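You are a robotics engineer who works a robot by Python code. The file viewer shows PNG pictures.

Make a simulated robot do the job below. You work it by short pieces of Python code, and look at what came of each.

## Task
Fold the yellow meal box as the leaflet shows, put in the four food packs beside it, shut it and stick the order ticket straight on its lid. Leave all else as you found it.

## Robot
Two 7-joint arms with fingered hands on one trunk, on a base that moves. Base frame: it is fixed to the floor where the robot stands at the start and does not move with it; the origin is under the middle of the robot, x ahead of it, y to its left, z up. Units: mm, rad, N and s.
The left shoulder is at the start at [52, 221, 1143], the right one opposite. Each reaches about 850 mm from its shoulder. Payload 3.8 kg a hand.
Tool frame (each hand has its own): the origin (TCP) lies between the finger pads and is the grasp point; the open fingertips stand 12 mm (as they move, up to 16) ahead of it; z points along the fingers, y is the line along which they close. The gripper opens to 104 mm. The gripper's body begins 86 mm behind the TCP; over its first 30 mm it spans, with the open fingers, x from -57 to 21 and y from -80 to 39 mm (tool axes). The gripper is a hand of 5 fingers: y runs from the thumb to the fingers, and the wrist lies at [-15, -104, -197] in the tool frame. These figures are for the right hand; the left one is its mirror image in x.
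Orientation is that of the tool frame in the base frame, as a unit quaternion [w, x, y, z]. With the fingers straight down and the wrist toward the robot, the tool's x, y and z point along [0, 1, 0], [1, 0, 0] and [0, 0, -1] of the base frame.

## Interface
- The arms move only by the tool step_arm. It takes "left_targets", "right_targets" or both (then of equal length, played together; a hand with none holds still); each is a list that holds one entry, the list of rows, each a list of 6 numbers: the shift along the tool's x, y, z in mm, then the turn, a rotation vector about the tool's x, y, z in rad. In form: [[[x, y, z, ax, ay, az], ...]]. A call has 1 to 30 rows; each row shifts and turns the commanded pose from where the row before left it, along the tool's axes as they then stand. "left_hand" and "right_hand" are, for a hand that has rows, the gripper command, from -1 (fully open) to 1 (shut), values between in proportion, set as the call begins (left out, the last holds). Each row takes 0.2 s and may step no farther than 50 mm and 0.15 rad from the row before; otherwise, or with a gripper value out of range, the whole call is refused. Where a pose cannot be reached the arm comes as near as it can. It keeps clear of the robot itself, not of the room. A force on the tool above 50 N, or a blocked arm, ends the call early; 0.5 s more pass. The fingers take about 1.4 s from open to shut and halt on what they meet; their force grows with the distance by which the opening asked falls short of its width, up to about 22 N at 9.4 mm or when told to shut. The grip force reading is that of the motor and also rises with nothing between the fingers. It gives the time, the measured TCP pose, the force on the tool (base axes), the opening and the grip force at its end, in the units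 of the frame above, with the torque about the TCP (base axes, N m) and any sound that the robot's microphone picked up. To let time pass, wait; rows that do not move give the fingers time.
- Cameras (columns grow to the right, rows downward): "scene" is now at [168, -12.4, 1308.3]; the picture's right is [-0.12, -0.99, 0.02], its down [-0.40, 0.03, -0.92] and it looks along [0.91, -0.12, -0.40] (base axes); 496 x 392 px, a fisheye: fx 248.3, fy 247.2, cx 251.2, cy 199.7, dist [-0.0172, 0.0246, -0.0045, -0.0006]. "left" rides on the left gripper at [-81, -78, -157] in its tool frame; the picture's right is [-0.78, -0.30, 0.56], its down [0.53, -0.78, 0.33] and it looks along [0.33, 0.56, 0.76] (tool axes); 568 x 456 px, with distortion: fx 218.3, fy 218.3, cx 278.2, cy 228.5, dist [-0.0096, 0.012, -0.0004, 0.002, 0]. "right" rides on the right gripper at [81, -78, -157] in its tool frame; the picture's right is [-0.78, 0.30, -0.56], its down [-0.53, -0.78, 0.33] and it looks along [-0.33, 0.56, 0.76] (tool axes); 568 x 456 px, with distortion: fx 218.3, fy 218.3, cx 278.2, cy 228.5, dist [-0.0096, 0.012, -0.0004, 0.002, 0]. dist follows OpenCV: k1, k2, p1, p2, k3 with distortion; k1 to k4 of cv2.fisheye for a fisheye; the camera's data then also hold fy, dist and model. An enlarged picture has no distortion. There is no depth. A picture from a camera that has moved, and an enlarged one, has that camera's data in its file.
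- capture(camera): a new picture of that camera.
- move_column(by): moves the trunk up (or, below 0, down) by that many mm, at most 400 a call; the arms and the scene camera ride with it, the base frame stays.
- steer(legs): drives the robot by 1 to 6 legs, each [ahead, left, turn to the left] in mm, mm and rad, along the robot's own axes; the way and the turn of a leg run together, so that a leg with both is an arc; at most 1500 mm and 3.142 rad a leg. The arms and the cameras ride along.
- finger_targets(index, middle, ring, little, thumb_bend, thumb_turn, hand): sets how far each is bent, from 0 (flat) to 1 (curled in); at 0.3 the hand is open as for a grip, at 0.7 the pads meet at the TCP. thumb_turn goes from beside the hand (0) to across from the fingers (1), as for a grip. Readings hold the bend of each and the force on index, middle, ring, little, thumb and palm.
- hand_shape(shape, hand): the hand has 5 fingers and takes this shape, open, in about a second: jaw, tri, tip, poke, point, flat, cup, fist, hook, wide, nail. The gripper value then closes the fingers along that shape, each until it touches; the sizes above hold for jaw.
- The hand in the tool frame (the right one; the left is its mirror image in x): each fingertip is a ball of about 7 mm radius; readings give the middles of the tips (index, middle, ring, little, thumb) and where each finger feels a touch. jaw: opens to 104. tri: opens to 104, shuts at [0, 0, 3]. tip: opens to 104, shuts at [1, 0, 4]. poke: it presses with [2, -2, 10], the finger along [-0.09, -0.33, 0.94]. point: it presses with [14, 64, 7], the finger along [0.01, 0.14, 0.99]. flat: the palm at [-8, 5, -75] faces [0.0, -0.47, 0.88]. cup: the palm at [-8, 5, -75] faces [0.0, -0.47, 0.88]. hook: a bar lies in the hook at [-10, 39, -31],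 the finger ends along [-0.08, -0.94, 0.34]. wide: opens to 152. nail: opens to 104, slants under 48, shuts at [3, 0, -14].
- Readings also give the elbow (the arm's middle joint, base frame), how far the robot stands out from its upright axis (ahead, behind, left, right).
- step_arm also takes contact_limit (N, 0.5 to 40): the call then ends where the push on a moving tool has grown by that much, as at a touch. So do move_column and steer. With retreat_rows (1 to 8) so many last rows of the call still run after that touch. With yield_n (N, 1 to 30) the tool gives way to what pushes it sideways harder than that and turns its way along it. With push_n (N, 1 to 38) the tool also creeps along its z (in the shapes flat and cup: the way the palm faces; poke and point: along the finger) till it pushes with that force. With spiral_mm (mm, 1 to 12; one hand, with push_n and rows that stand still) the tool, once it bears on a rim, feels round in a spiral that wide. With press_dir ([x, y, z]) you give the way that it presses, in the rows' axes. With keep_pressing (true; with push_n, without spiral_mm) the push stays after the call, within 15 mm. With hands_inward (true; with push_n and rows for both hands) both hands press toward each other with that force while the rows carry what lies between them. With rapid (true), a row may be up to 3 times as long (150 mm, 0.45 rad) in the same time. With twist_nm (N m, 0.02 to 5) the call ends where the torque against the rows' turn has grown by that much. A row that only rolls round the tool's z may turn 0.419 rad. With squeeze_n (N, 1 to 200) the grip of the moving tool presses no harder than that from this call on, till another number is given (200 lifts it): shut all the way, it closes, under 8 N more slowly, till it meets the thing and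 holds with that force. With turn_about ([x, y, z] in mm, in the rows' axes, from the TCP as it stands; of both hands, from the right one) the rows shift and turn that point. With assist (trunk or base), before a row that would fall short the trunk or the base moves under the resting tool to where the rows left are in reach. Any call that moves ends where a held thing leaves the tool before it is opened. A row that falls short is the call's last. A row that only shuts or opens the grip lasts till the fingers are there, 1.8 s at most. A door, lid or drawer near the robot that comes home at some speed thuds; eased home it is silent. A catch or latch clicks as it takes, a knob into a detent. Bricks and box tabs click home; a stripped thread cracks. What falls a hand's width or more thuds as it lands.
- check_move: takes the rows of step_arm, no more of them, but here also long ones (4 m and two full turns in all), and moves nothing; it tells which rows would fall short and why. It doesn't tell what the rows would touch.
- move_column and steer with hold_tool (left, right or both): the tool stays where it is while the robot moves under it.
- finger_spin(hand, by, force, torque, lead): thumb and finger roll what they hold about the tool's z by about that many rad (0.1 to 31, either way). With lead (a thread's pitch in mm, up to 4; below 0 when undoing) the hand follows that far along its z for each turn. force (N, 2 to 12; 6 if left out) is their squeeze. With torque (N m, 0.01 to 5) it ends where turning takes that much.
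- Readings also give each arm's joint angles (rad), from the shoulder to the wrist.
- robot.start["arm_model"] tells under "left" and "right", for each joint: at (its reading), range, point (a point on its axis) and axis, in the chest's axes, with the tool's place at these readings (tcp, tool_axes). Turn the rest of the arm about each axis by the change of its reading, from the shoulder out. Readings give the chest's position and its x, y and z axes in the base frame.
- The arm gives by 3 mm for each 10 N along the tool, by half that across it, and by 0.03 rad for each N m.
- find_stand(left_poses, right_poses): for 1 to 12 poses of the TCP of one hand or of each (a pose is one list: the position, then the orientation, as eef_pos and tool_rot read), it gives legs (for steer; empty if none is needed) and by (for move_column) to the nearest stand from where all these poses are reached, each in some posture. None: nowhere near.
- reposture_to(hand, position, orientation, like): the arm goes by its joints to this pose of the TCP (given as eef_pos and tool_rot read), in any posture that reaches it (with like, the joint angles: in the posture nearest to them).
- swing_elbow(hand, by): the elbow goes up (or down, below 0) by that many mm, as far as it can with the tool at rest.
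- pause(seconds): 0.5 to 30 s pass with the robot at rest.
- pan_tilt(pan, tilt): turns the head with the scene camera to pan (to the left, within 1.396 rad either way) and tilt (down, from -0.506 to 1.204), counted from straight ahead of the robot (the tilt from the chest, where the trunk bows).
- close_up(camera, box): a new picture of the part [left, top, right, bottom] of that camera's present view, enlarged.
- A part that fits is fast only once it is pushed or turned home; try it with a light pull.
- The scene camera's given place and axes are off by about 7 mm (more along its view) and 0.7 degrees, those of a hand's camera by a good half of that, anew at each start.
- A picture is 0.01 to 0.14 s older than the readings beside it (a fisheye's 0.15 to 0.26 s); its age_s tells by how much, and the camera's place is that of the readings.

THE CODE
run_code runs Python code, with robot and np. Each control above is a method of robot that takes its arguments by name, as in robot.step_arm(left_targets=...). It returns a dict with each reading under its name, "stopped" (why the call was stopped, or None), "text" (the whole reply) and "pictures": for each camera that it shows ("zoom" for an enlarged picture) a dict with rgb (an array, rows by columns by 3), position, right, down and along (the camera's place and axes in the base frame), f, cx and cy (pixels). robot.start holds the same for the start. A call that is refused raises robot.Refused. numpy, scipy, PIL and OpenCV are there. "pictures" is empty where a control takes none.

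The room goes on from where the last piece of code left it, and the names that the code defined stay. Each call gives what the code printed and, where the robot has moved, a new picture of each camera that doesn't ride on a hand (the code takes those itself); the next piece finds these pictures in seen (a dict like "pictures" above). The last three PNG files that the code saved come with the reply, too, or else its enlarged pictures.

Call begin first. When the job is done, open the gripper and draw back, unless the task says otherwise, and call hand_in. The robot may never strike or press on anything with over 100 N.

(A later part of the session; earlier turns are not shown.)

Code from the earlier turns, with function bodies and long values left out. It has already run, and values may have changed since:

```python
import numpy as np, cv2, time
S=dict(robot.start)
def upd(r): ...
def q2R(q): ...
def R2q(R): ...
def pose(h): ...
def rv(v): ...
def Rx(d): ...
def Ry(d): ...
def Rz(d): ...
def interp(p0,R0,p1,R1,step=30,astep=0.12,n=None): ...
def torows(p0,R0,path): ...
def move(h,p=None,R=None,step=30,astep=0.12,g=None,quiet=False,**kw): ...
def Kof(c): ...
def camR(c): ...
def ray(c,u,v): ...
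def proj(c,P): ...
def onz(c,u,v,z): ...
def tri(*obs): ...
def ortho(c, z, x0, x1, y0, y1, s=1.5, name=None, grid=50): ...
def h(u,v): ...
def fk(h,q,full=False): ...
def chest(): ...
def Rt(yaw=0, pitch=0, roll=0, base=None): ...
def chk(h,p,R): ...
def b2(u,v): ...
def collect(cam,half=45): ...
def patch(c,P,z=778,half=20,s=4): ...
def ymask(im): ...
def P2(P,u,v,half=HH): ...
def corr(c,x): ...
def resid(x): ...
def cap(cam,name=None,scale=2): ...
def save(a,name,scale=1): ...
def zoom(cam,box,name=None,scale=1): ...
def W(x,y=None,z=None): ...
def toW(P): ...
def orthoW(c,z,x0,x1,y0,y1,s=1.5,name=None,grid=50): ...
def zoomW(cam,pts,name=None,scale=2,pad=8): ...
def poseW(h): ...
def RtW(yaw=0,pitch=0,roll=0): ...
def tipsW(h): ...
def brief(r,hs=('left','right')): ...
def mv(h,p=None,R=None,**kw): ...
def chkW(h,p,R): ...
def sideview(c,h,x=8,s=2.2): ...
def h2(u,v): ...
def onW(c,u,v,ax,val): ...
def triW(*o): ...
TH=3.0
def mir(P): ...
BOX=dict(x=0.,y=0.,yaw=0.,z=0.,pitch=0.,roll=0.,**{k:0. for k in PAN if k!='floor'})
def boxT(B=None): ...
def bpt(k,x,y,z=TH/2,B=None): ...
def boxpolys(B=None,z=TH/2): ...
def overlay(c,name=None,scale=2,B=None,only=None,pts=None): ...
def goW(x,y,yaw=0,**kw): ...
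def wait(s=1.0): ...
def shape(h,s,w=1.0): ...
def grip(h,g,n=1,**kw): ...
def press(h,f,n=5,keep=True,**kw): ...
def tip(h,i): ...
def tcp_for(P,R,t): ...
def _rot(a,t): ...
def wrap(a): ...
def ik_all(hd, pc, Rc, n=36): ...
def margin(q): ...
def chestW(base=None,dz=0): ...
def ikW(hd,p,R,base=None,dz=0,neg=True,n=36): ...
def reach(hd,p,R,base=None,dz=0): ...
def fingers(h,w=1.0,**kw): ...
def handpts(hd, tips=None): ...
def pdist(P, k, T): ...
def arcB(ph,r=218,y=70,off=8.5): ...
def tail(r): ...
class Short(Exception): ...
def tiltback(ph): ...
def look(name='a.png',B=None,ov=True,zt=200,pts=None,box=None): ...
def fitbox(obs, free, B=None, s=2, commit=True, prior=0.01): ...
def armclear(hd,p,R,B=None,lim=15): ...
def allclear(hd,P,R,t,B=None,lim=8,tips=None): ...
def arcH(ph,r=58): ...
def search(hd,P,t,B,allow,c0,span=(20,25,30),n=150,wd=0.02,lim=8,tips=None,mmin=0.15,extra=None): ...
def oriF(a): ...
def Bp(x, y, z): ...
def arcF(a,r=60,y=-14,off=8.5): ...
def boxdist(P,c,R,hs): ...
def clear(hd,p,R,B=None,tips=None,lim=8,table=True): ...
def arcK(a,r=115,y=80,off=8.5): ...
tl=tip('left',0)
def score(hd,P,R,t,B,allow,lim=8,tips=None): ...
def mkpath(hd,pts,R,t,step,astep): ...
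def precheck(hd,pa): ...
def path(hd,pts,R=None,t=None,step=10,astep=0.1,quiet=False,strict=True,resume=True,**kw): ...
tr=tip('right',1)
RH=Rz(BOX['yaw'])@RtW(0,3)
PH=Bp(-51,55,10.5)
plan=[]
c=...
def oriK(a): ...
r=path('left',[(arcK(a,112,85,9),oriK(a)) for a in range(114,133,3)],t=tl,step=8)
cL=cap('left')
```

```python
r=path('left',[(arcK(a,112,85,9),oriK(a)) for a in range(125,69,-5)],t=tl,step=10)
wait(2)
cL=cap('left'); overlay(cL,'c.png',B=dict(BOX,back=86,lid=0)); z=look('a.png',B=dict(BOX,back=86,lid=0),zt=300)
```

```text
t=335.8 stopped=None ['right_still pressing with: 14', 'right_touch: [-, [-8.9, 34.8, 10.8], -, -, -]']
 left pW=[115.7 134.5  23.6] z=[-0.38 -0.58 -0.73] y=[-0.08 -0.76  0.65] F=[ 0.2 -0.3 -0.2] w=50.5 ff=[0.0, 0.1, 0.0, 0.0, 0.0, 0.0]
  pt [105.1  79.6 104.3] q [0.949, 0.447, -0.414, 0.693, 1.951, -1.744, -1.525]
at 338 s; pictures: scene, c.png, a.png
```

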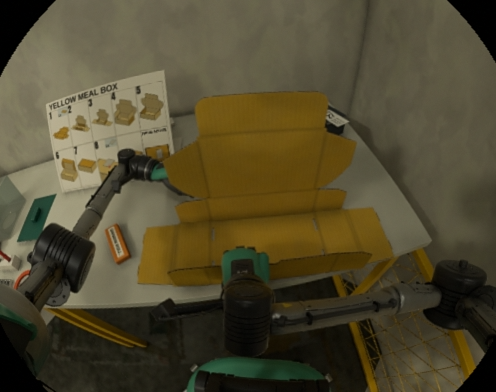

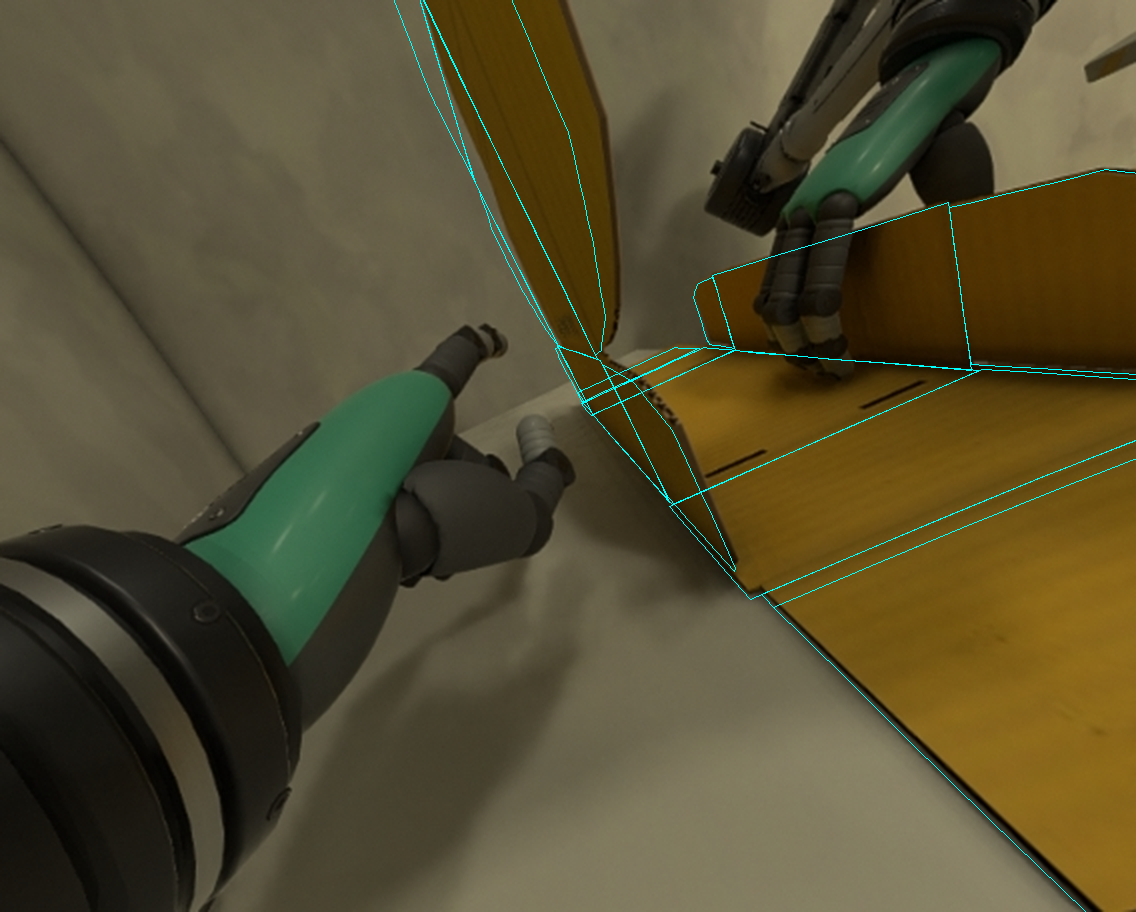

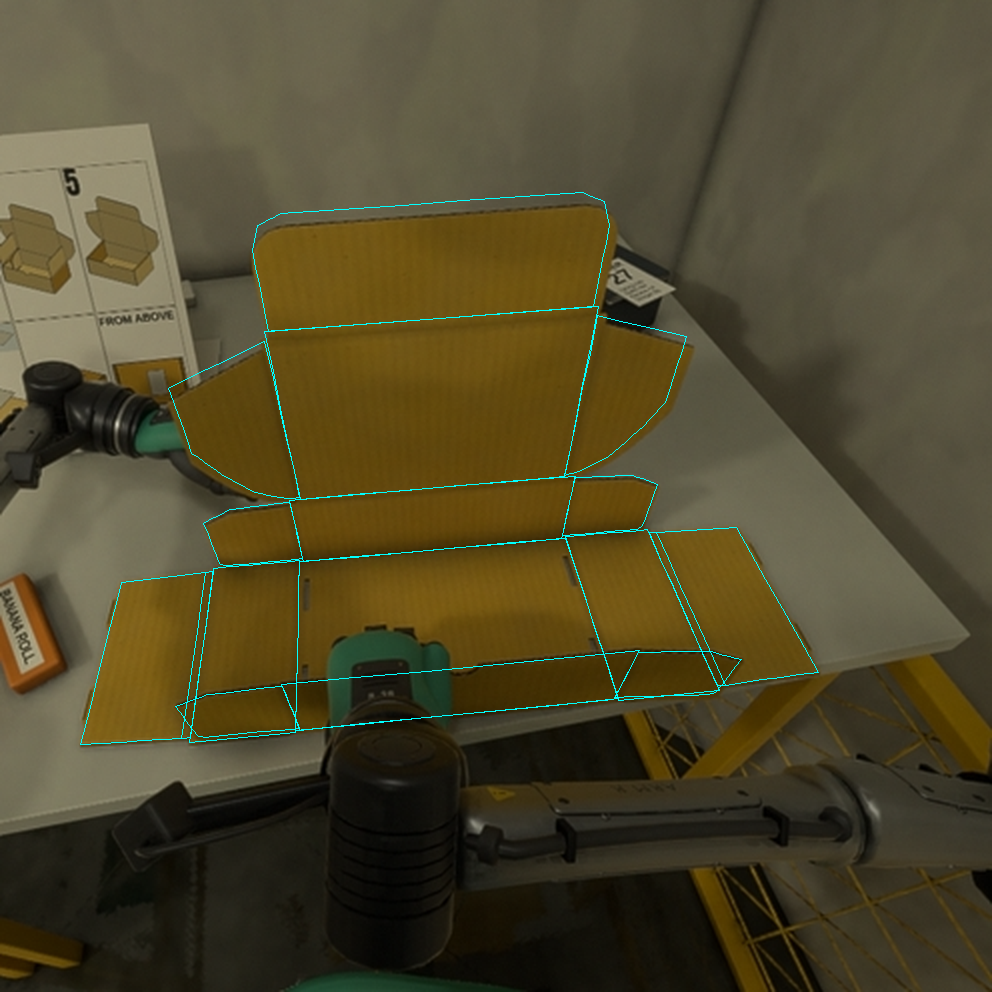

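```python
r=path('left',[(arcK(a,104,85,9),oriK(a)) for a in list(range(75,131,5))+[133,136,138]],t=tl,step=9); brief(r,('right',))
cL=cap('left'); overlay(cL,'b.png',B=dict(BOX,back=135,lid=5))
r=path('left',[(arcK(a,104,85,9),oriK(a)) for a in range(130,74,-5)],t=tl,step=10,quiet=True)
r=path('left',[(arcK(78,100,150,20),oriK(70))],t=tl,step=10,quiet=True)
wait(2)
cL=cap('left','c.png'); z=look('a.png',ov=False,zt=300)
```

```text
t=343.7 stopped=None ['left_touch: [[-15.9, 99.4, -24.0], -, -, -, -]', 'right_still pressing with: 14', 'right_touch: [-, [-9.2, 32.8, 12.0], -, -, -]']
 left pW=[ 45.8 143.8  24. ] z=[-0.29 -0.18 -0.94] y=[-0.59 -0.74  0.33] F=[ 2.3 -1.   1.2] w=54.1 ff=[2.1, 0.1, 0.0, 0.0, 0.0, 0.1]
  pt [-12.7  86.   77.7] q [0.895, 0.583, -0.606, 1.22, 1.785, -1.834, -1.524]
t=343.7 stopped=None ['left_touch: [[-15.9, 99.4, -24.0], -, -, -, -]', 'right_still pressing with: 14', 'right_touch: [-, [-9.2, 32.8, 12.0], -, -, -]']
 right pW=[-108.6   73.    13.3] z=[ 0.07 -0.   -1.  ] y=[ 1.   -0.07  0.07] F=[-1.2 -1.4 12.3] w=97.2 ff=[0.0, 13.5, 0.0, 0.0, 0.0, 0.0]
at 352 s; pictures: scene, b.png, c.png, a.png
```

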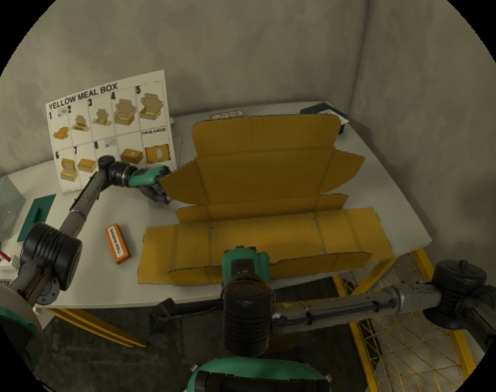

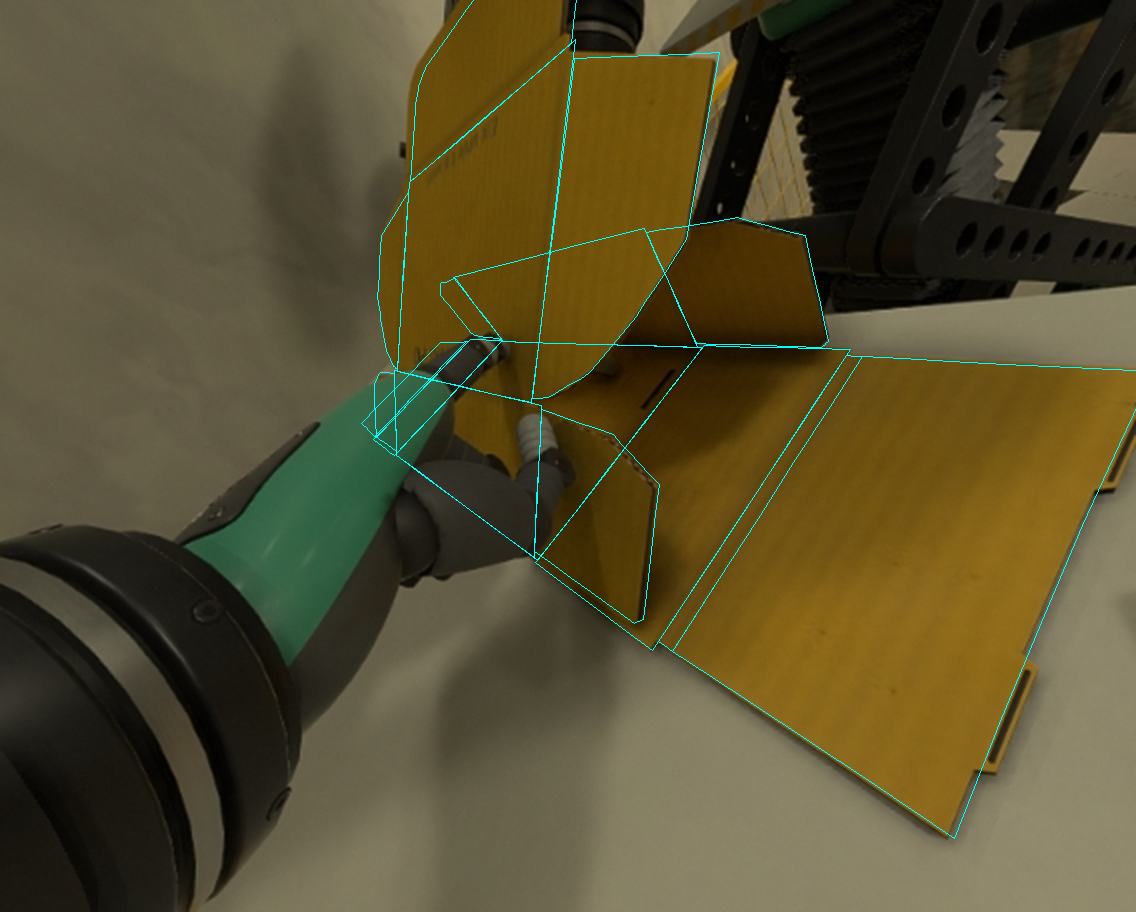

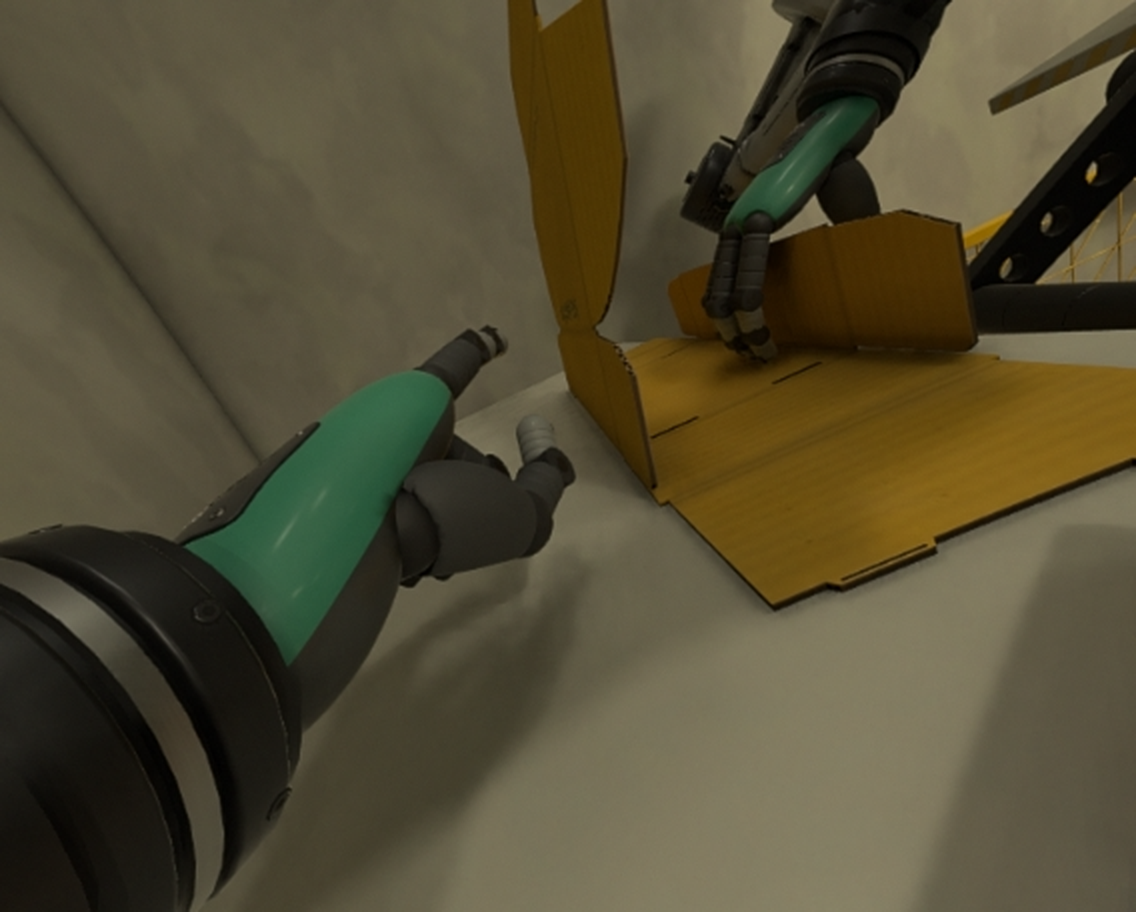

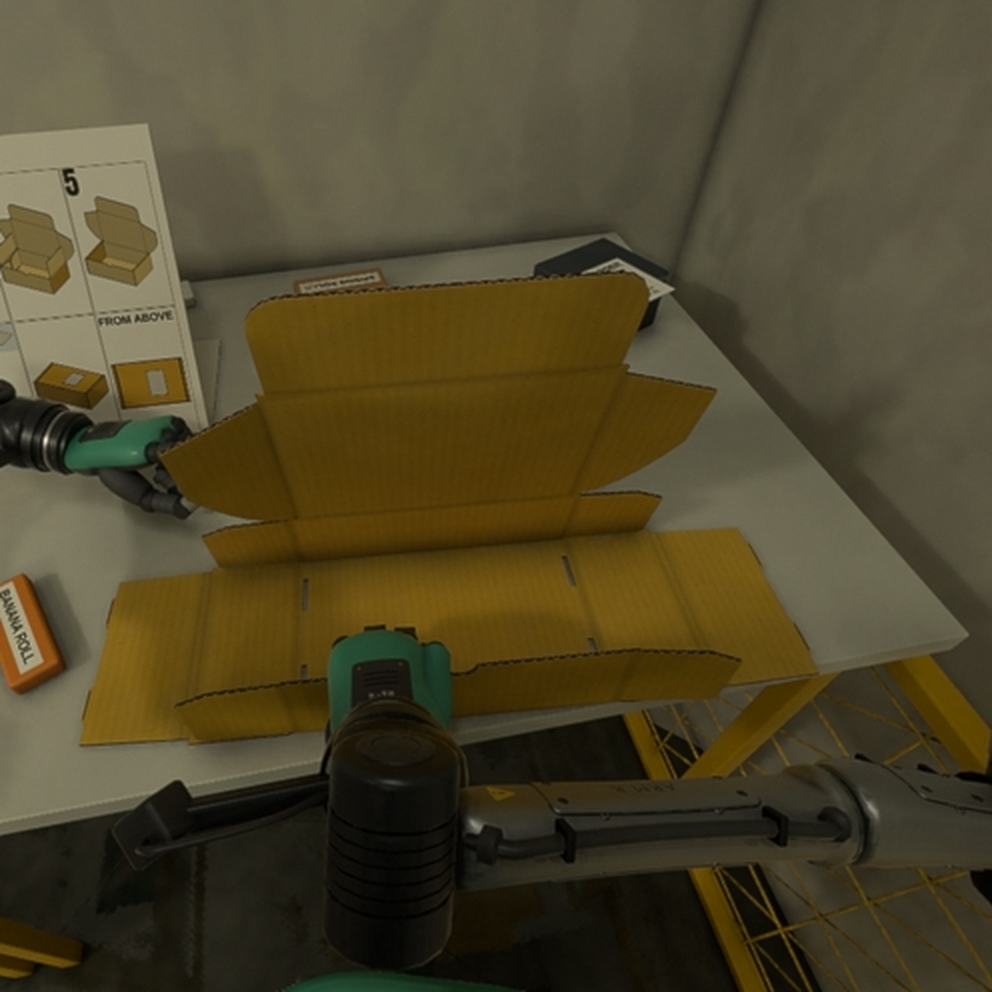

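```python
B=fitbox([(z,'floor',42,116.6,306,594,3),(z,'floor',42,-116.6,569,571,3),(z,'inL',-73,284,80,744),(z,'inL',73,284,120,583,3),(z,'inR',-73,-284,818,673),(z,'inR',73,-284,738,528,3),
 (z,'feL',-138,195,177,707),(z,'feR',-138,-195,741,660),(z,'front',-156,-11,479,666),
 (z,'lid',311,111,256,395),(z,'lid',311,-111,628,366),(z,'beL',139,195,203,536),(z,'beR',139,-195,661,496),(z,'dustR',281,-181,716,390),(z,'dustL',281,181,160,455),
 (cL,'beL',139,195,635,378),(cL,'beL',86,195,655,484),(cL,'dustL',224,181,625,155),(cL,'dustL',159,111,596,326),(cL,'feL',-138,195,960,224),(cL,'inL',73,284,776,607),(cL,'floor',42,116.6,675,428,3),(cL,'floor',-42,116.6,797,374,3)],['x','y','yaw','front','feL','feR','back','lid','dustL','dustR','beL','beR'],B=dict(BOX,back=95))
overlay(z,'a.png'); overlay(cL,'b.png')
```

```text
{'x': -27.9, 'y': 1.1, 'yaw': -4.1, 'front': 90.7, 'feL': 0.1, 'feR': -3.8, 'back': 100.4, 'lid': 0.8, 'dustL': 12.2, 'dustR': -0.5, 'beL': -1.1, 'beR': -2.5} res [0.6 0.4 1.2 0.4 0.5 0.7 1.4 0.2 0.3 1.9 0.9 1.6 0.9 1.2 1.1 2.8 0.9 0.7 1.1 0.3 0.2 1.4 1.5]
at 352 s; pictures: a.png, b.png
```

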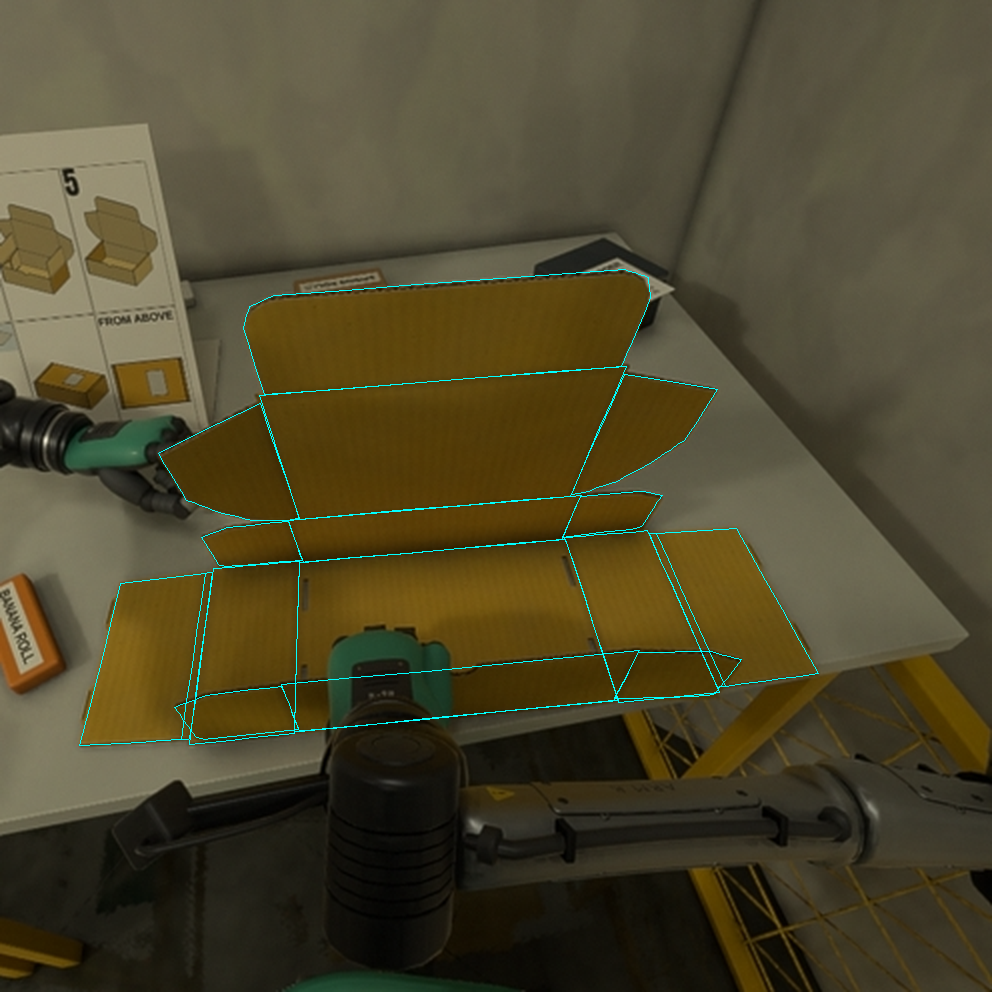

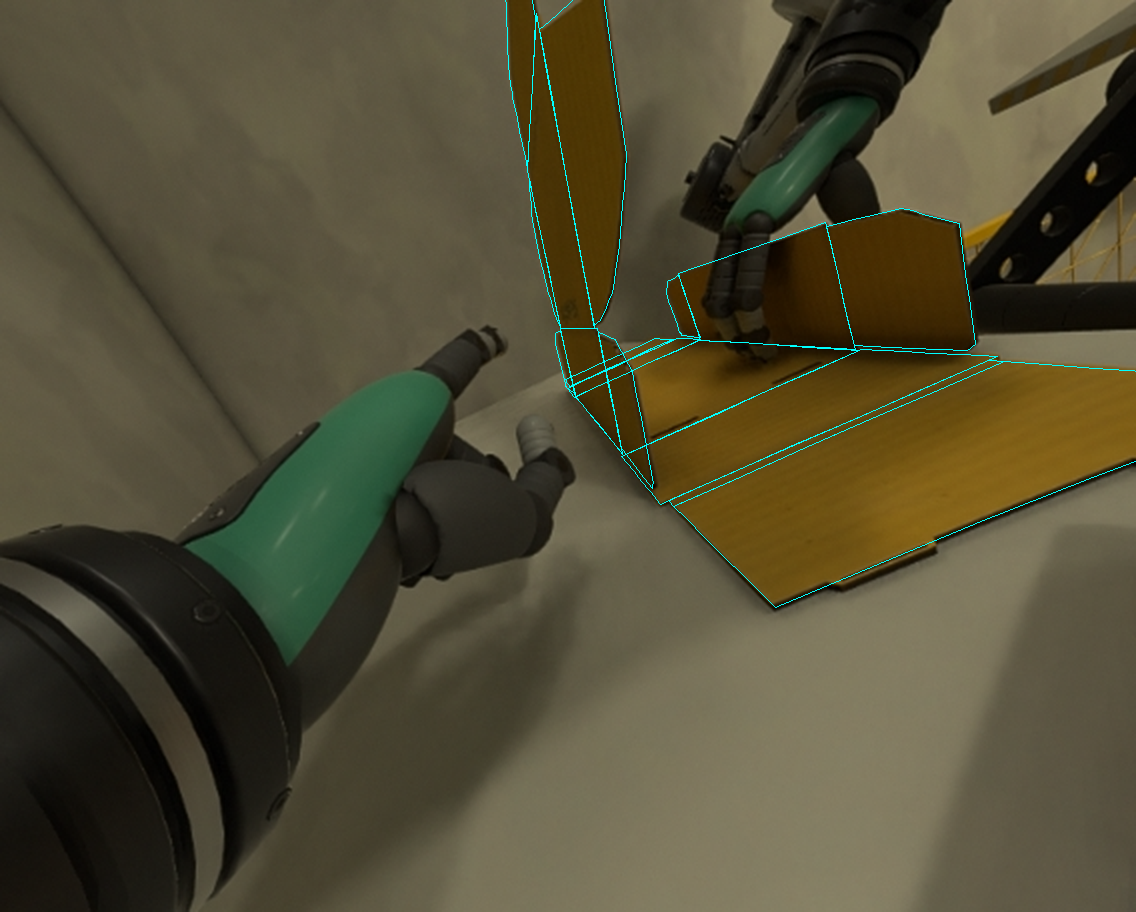

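```python
r=path('left',[((100,240,110),RtW(-95,35,-10)),((20,260,120),RtW(-85,20,-5))],t=tl,step=18)
goW(-500,100,0,hold_tool='both'); brief(S)
r=upd(robot.move_column(by=25,hold_tool='both')); print(tail(r),S['chest position'])
upd(robot.pan_tilt(pan=-0.2,tilt=0.7))
def arcE(ear,ps,r=60,zz=22,off=8.5,B=None):
    B=dict(BOX if B is None else B); B[ear]=ps; sg=1 if ear[2]=='L' else -1; fx=-1 if ear[0]=='f' else 1
    return bpt(ear,fx*(78.5+zz-1.5),sg*(120+r),TH/2-off,B)
tl=tip('left',0)
def oriE(ear,ps):
    sg=1 if ear[2]=='L' else -1
    yaw=np.interp(ps,[0,90,130],[-62,-85,-92]) if ear[0]=='f' else np.interp(ps,[0,60,130],[-95,-82,-78])
    return Rz(BOX['yaw'])@RtW(sg*yaw,4,0)
for ps in (0,30,60,90,115,135):
    B=dict(BOX,feL=ps); R=oriE('feL',ps); P=arcE('feL',ps); print(ps,P.round(),allclear('left',P,R,tl,B,lim=8),reach('left',tcp_for(P,R,tl),R)[:45],{k:v for k,v in clear('right',*poseW('right'),B).items() if 'feL' in k})
z=look('a.png',zt=300)
```

```text
t=354.5 stopped=None ['right_still pressing with: 14', 'right_touch: [-, [-8.9, 33.2, 11.2], -, -, -]']
 left pW=[ 20.4 341.3  63. ] z=[-0.05 -0.35 -0.93] y=[ 0.11 -0.93  0.35] F=[0.2 0.6 0.5] w=51.3 ff=[0.1, 0.1, 0.1, 0.1, 0.0, 0.1]
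  pt [ 20.  260.1 118.2] q [-0.278, 1.136, 0.396, 1.738, 2.162, -1.321, -1.328]
base [-501.    88.9] -0.2 None ['right_still pressing with: 14', 'right_touch: [-, [-10.5, 33.8, 12.4], -, -, -]']
t=358.4 stopped=None ['left_mean force: [0.17, 0.14, -0.18]', 'right_mean force: [-2.31, 3.48, 13.93]', 'right_still pressing with: 14', 'right_touch: [-, [-8.8, 35.9, 11.7], -, -, -]']
 left pW=[ 20.7 341.8  63.2] z=[-0.05 -0.36 -0.93] y=[ 0.12 -0.93  0.35] F=[-0.3  0.3  0.4] w=51.3 ff=[0.0, 0.0, 0.1, 0.1, 0.0, 0.1]
 right pW=[-109.8   75.7   12. ] z=[ 0.07 -0.   -1.  ] y=[ 1.   -0.06  0.07] F=[-2.   4.2 13.5] w=97.2 ff=[0.0, 14.0, 0.1, 0.1, 0.0, 0.0]
['right_still pressing with: 14', 'right_touch: [-, [-9.8, 34.1, 11.0], -, -, -]'] [221.7, 47.3, 1152.7]
0 [-102.  187.   22.] {'feL/f0p': 8, 'feL/f0d': 0} D=348 wrist=[-163.  391.  180.] m=0.36 q=[-0. {}
30 [-71. 181.  22.] {'feL/f0d': 0} D=397 wrist=[-104.  392.  180.] m=0.56 q=[ 0. {}
60 [-47. 160.  21.] {'feL/f0d': 0} D=440 wrist=[-52. 374. 179.] m=0.75 q=[ 0.46  {}
90 [-37. 131.  21.] {'feL/f0d': 0, 'sideL/thd': 8} D=472 wrist=[-13. 343. 179.] m=0.90 q=[ 0.91  {}
115 [-41. 105.  21.] {'feL/f0d': 0, 'sideL/thd': 8} D=482 wrist=[ -1. 314. 179.] m=0.95 q=[ 1.12  {}
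135 [-52.  87.  21.] {'feL/f0d': 0} D=481 wrist=[ -2. 294. 179.] m=0.95 q=[ 1.12  {'feL/f0p': -5, 'feL/f0d': -5, 'feL/f1p': 5, 'feL/f1d': 5}
at 361 s; pictures: scene, a.png
```

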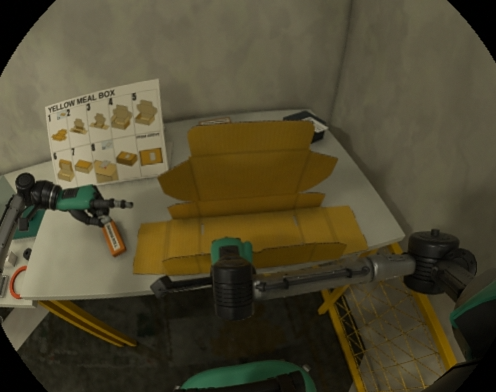

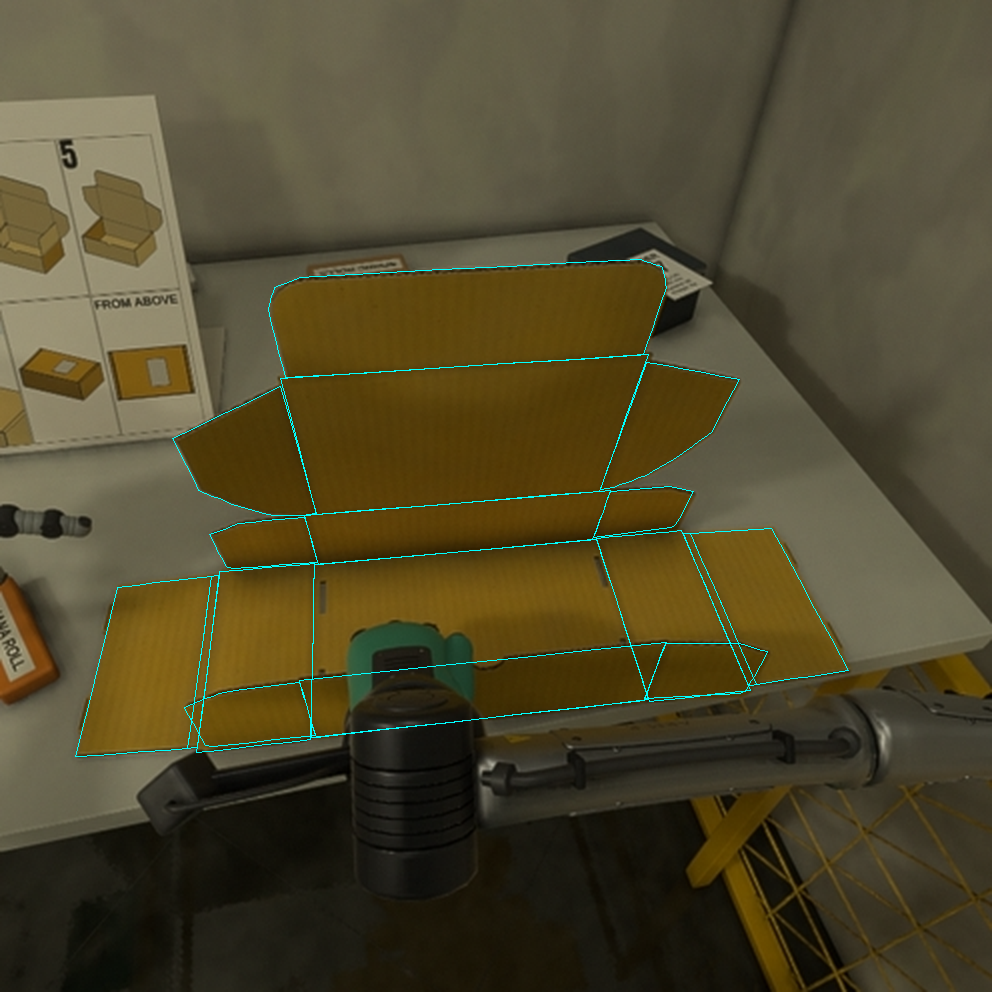

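```python
PH=Bp(-51,-8,10.5)
r=path('right',[poseW('right')[0]+[0,0,12]],step=5,quiet=True)
r=path('right',[(PH+[0,0,10],RH),(PH+[0,0,4],RH)],t=tr,step=10,quiet=True)
r=press('right',10,n=6)
P0=arcE('feL',0,off=20)
r=path('left',[(P0+[0,50,90],oriE('feL',0)),(P0+[0,25,15],oriE('feL',0)),(P0,oriE('feL',0))],t=tl,step=15,quiet=True)
r=path('left',[(arcE('feL',a),oriE('feL',a)) for a in range(0,61,6)],t=tl,step=8)
z=look('a.png',B=dict(BOX,feL=60),zt=100); cL=cap('left'); overlay(cL,'b.png',B=dict(BOX,feL=60))
```

```text
t=365.6 stopped=None ['left_mean force: [0.02, 0.04, 0.08]', 'right_mean force: [-0.43, -1.39, 7.79]', 'right_still pressing with: 10', 'right_touch: [-, [-9.5, 35.0, 11.9], -, -, -]']
 right pW=[-111.5    8.7   14.2] z=[ 0.07 -0.01 -1.  ] y=[ 1.   -0.07  0.07] F=[-1.1 -1.8 11.1] w=97.6 ff=[0.1, 11.4, 0.0, 0.1, 0.1, 0.0]
t=373.3 stopped=None ['left_touch: [[-3.0, 110.2, -33.3], -, -, -, -]', 'right_still pressing with: 10', 'right_touch: [-, [-8.7, 34.1, 12.3], -, -, -]']
 left pW=[-49.1 254.6 -10.7] z=[ 0.01 -0.07 -1.  ] y=[ 0.14 -0.99  0.07] F=[-0.7  0.2 -0.6] w=57.3 ff=[0.9, 0.0, 0.1, 0.1, 0.1, 0.0]
  pt [-47.6 160.3  21.3] q [0.459, 0.791, -0.501, 1.768, 1.435, -1.236, -1.012]
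at 375 s; pictures: scene, a.png, b.png
```

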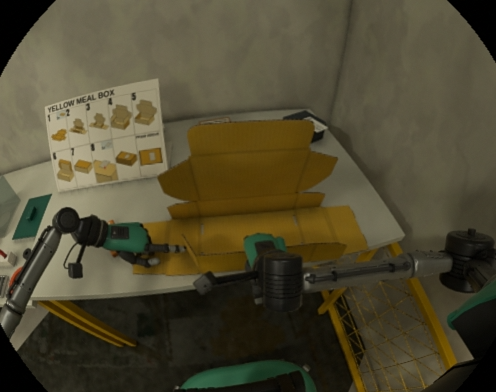

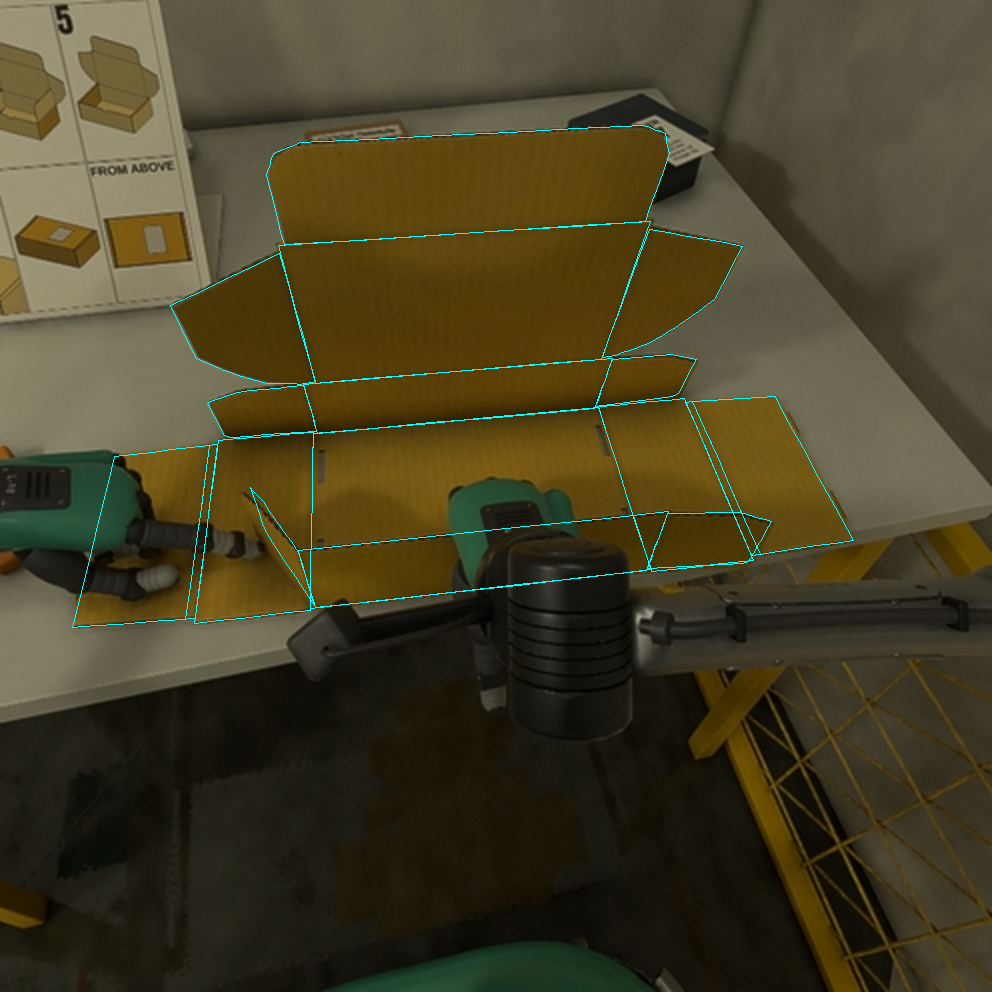

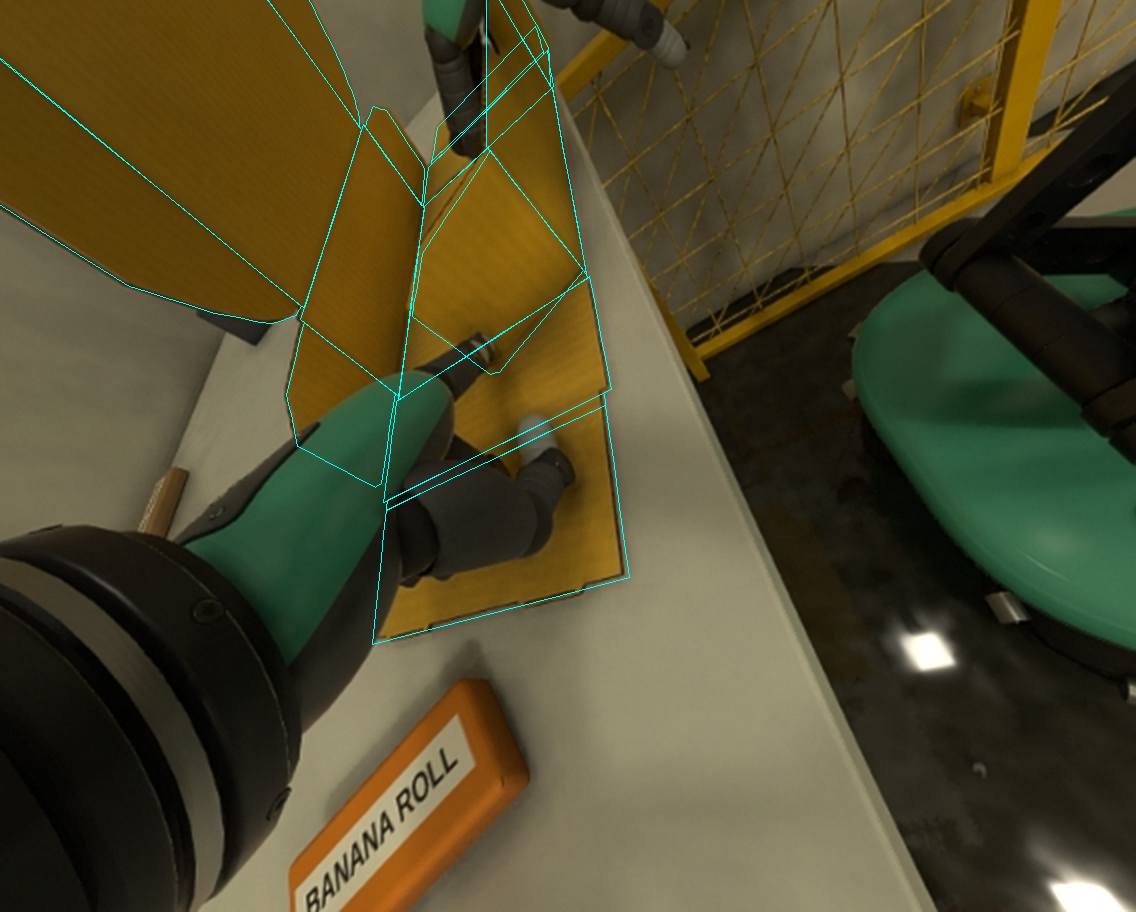

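```python
r=path('left',[(arcE('feL',a),oriE('feL',a)) for a in range(66,133,6)],t=tl,step=8)
z=look('a.png',B=dict(BOX,feL=130),box=[[-120,200,0],[80,200,100],[80,-50,100],[-120,-50,0]])
r=path('left',[(arcE('feL',a),oriE('feL',a)) for a in range(120,69,-10)],t=tl,step=10,quiet=True)
wait(1)
z=look('b.png',B=dict(BOX,feL=90),box=[[-120,200,0],[80,200,100],[80,-50,100],[-120,-50,0]])
```

```text
t=377.4 stopped=None ['left_touch: [[-21.9, 105.6, -26.9], -, -, -, -]', 'right_still pressing with: 10', 'right_touch: [-, [-9.6, 35.2, 11.9], -, -, -]']
 left pW=[-28.  180.8 -11.1] z=[-0.01 -0.07 -1.  ] y=[-0.1  -0.99  0.07] F=[1.  0.5 0.9] w=53.2 ff=[1.2, 0.1, 0.0, 0.0, 0.0, 0.1]
  pt [-49.7  88.7  20.2] q [0.686, 0.56, -0.667, 1.567, 1.393, -1.379, -1.138]
at 383 s; pictures: scene, a.png, b.png
```

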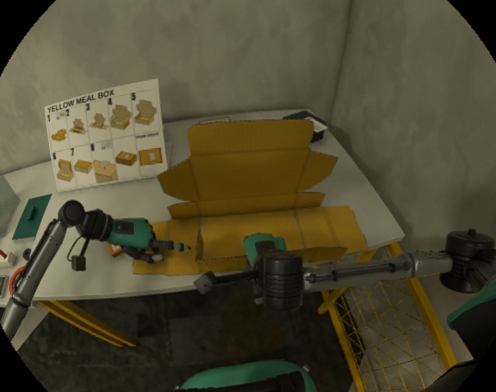

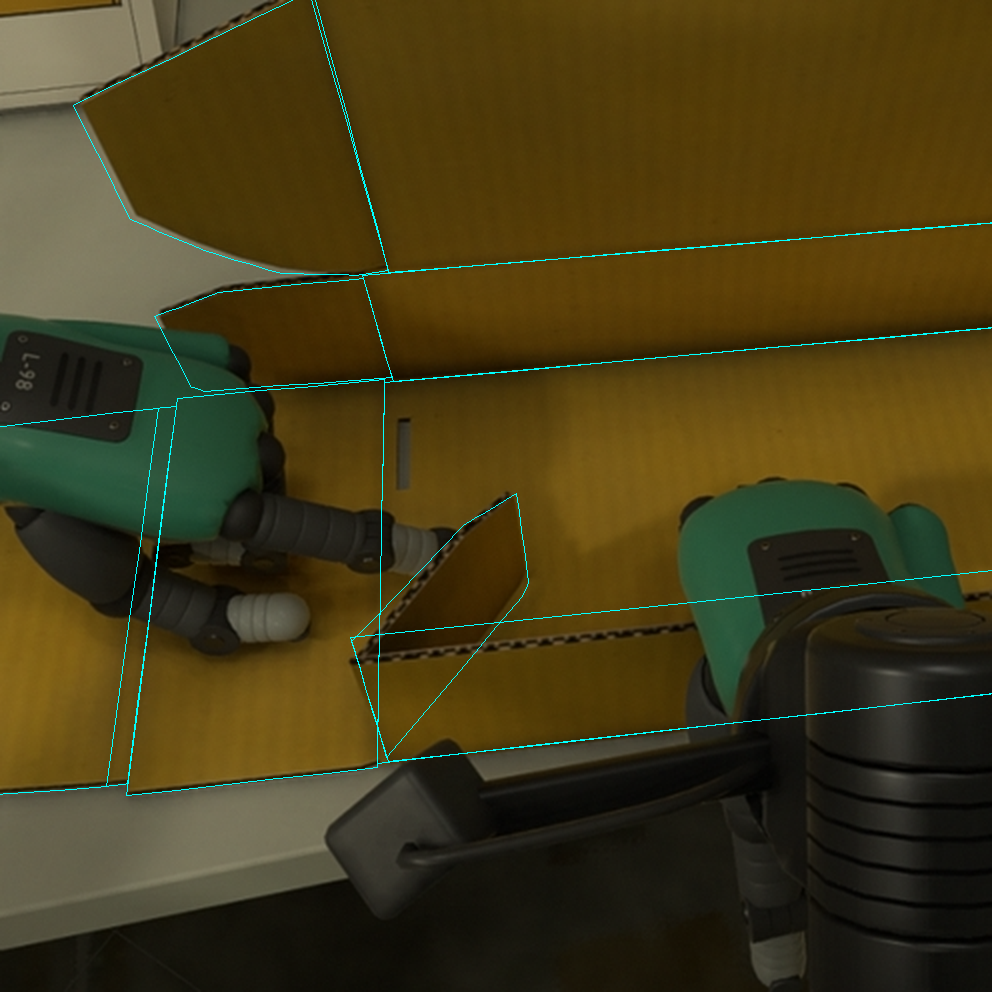

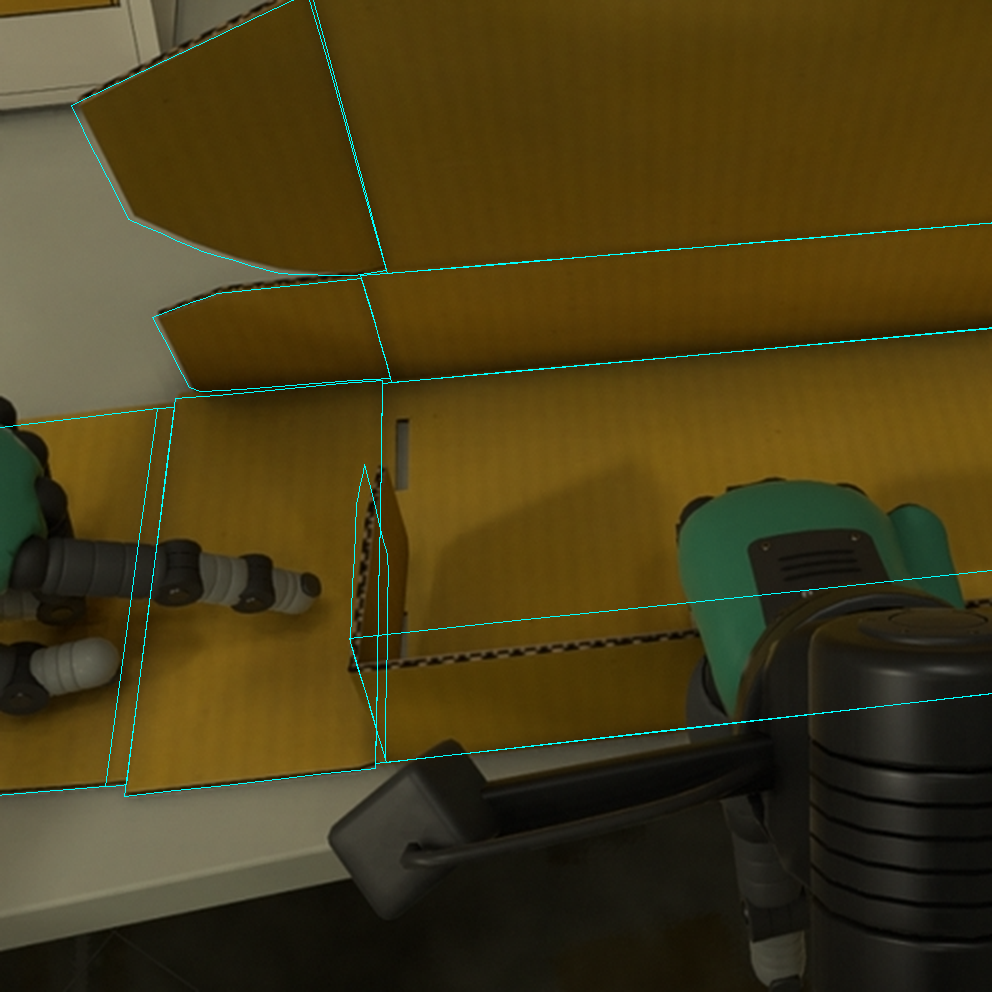

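```python
BOX['feL']=95
r=path('left',[((-40,240,70),Rz(BOX['yaw'])@RtW(-85,10,0))],t=tl,step=15,quiet=True)
r=path('right',[poseW('right')[0]+[3,0,105]],step=12,quiet=True)
RH=Rz(BOX['yaw'])@RtW(0,0)
for P in (Bp(10,-5,115),Bp(25,-5,100),Bp(35,-5,50),Bp(40,-5,18),Bp(56,-5,12)): print(P.round(),allclear('right',P,RH,tr,lim=8))
z=look('a.png',zt=200)
```

```text
[-18.  -5. 115.] {}
[ -3.  -6. 100.] {'lid/f0p': 2, 'lid/f0d': 2, 'lid/f1p': -2, 'lid/f1d': -2, 'lid/palm': 7, 'lid/f2p': -3, 'lid/f2d': -3}
[ 7. -6. 50.] {'front/thd': -7, 'back/f0p': 6, 'back/f0d': 6, 'back/f1p': 5, 'back/f1d': 5, 'back/f2p': 7, 'back/f2d': 7, 'lid/f0p': 2, 'lid/f0d': 2, 'lid/f1p': -2, 'lid/f1d': -2, 'lid/palm': 7, 'lid/f2p': -3, 'lid/f2d': -3}
[12. -7. 18.] {'floor/f1d': 8, 'front/thd': -2, 'back/f0p': 3, 'back/f0d': 3, 'back/f1p': -1, 'back/f1d': -1, 'back/f2p': -2, 'back/f2d': -2, 'lid/f0p': 7, 'lid/f1p': 3, 'lid/palm': 8, 'lid/f2p': 4}
[28. -8. 12.] {'floor/f0d': 3, 'floor/f1d': 2, 'floor/f2d': 6, 'back/f0p': -9, 'back/f0d': -8, 'back/palm': 3, 'back/f1p': -9, 'back/f1d': -6, 'back/f2p': -10, 'back/f2d': -8, 'back/f3p': 5, 'back/f3d': 2, 'lid/f0p': -6, 'lid/palm': -7, 'lid/f1p': -8, 'lid/f2p': -6, 'lid/f3p': 6, 'table/f0d': 6, 'table/f1d': 5}
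at 387 s; pictures: scene, a.png
```

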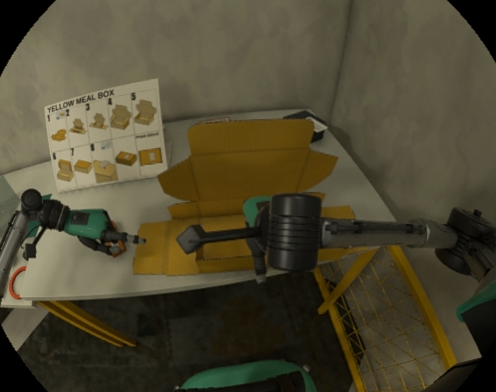

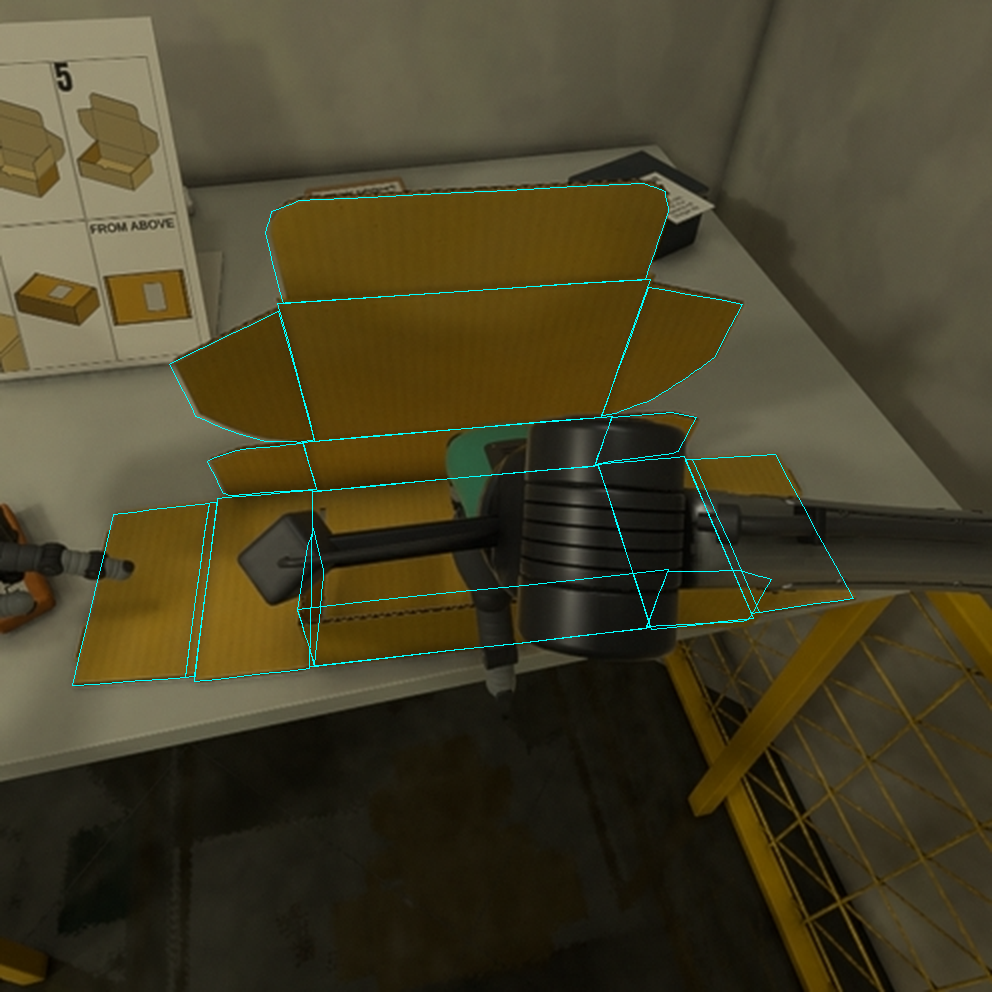

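```python
BOX['front']=84; BOX['back']=99.5
fingers('right',thumb_bend=0.5,w=1.0); tr=tip('right',1)
for P in (Bp(12,-5,115),Bp(20,-5,60),Bp(28,-5,16)): print(P.round(),allclear('right',P,RH,tr,lim=8))
r=path('right',[Bp(12,-5,112),Bp(20,-5,60),Bp(28,-5,15)],RH,tr,step=12,quiet=True)
r=press('right',6,n=5)
p,R=poseW('right'); P=p+R@tr
r=path('right',[np.r_[Bp(52,-5,0)[:2],P[2]]],RH,tr,step=4,push_n=8,keep_pressing=True)
r=path('left',[((50,250,80),Rz(BOX['yaw'])@RtW(-92,25,0))],t=tl,step=15,quiet=True)
z=look('a.png',B=dict(BOX,back=90),zt=200); cL=cap('left'); overlay(cL,'b.png',B=dict(BOX,back=90))
```

```text
right [0.47, 0.48, 0.48, 0.46, 0.48, 1.0] [[6.1, 37.5, 3.8], [-11.3, 35.4, 5.0], [-27.5, 36.6, 0.3], [-42.9, 42.7, -11.6], [0.2, -34.5, 2.4]]
[-16.  -5. 115.] {}
[-8. -5. 60.] {}
[-0. -6. 16.] {'floor/f0d': 7, 'floor/f1d': 6}
t=393.7 stopped=None ['left_mean force: [-0.15, -0.18, -0.12]', 'right_mean force: [-0.1, -0.48, 4.41]', 'right_still pressing with: 6', 'right_touch: [-, [-8.4, 35.3, 11.2], -, -, [5.8, -36.6, 11.8]]']
 right pW=[-34.1   7.8  16.3] z=[ 0.01  0.   -1.  ] y=[ 1.   -0.07  0.01] F=[-0.6 -1.2  6. ] w=55.0 ff=[0.1, 4.4, 0.1, 0.0, 2.5, 0.0]
t=395.4 stopped=None ['right_still pressing with: 8', 'right_touch: [[9.4, 40.8, 12.0], [-8.6, 33.6, 12.2], -, -, -]']
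 right pW=[-12.1   8.7  15.2] z=[ 0.  0. -1.] y=[ 1.   -0.08  0.  ] F=[-2.6 -0.9  7.4] w=56.7 ff=[3.1, 4.7, 0.0, 0.0, 0.2, 0.0]
  pt [22.3 -5.3 10.2] q [0.949, 0.693, -1.227, 2.002, 0.368, -1.436, 1.279]
at 398 s; pictures: scene, a.png, b.png
```

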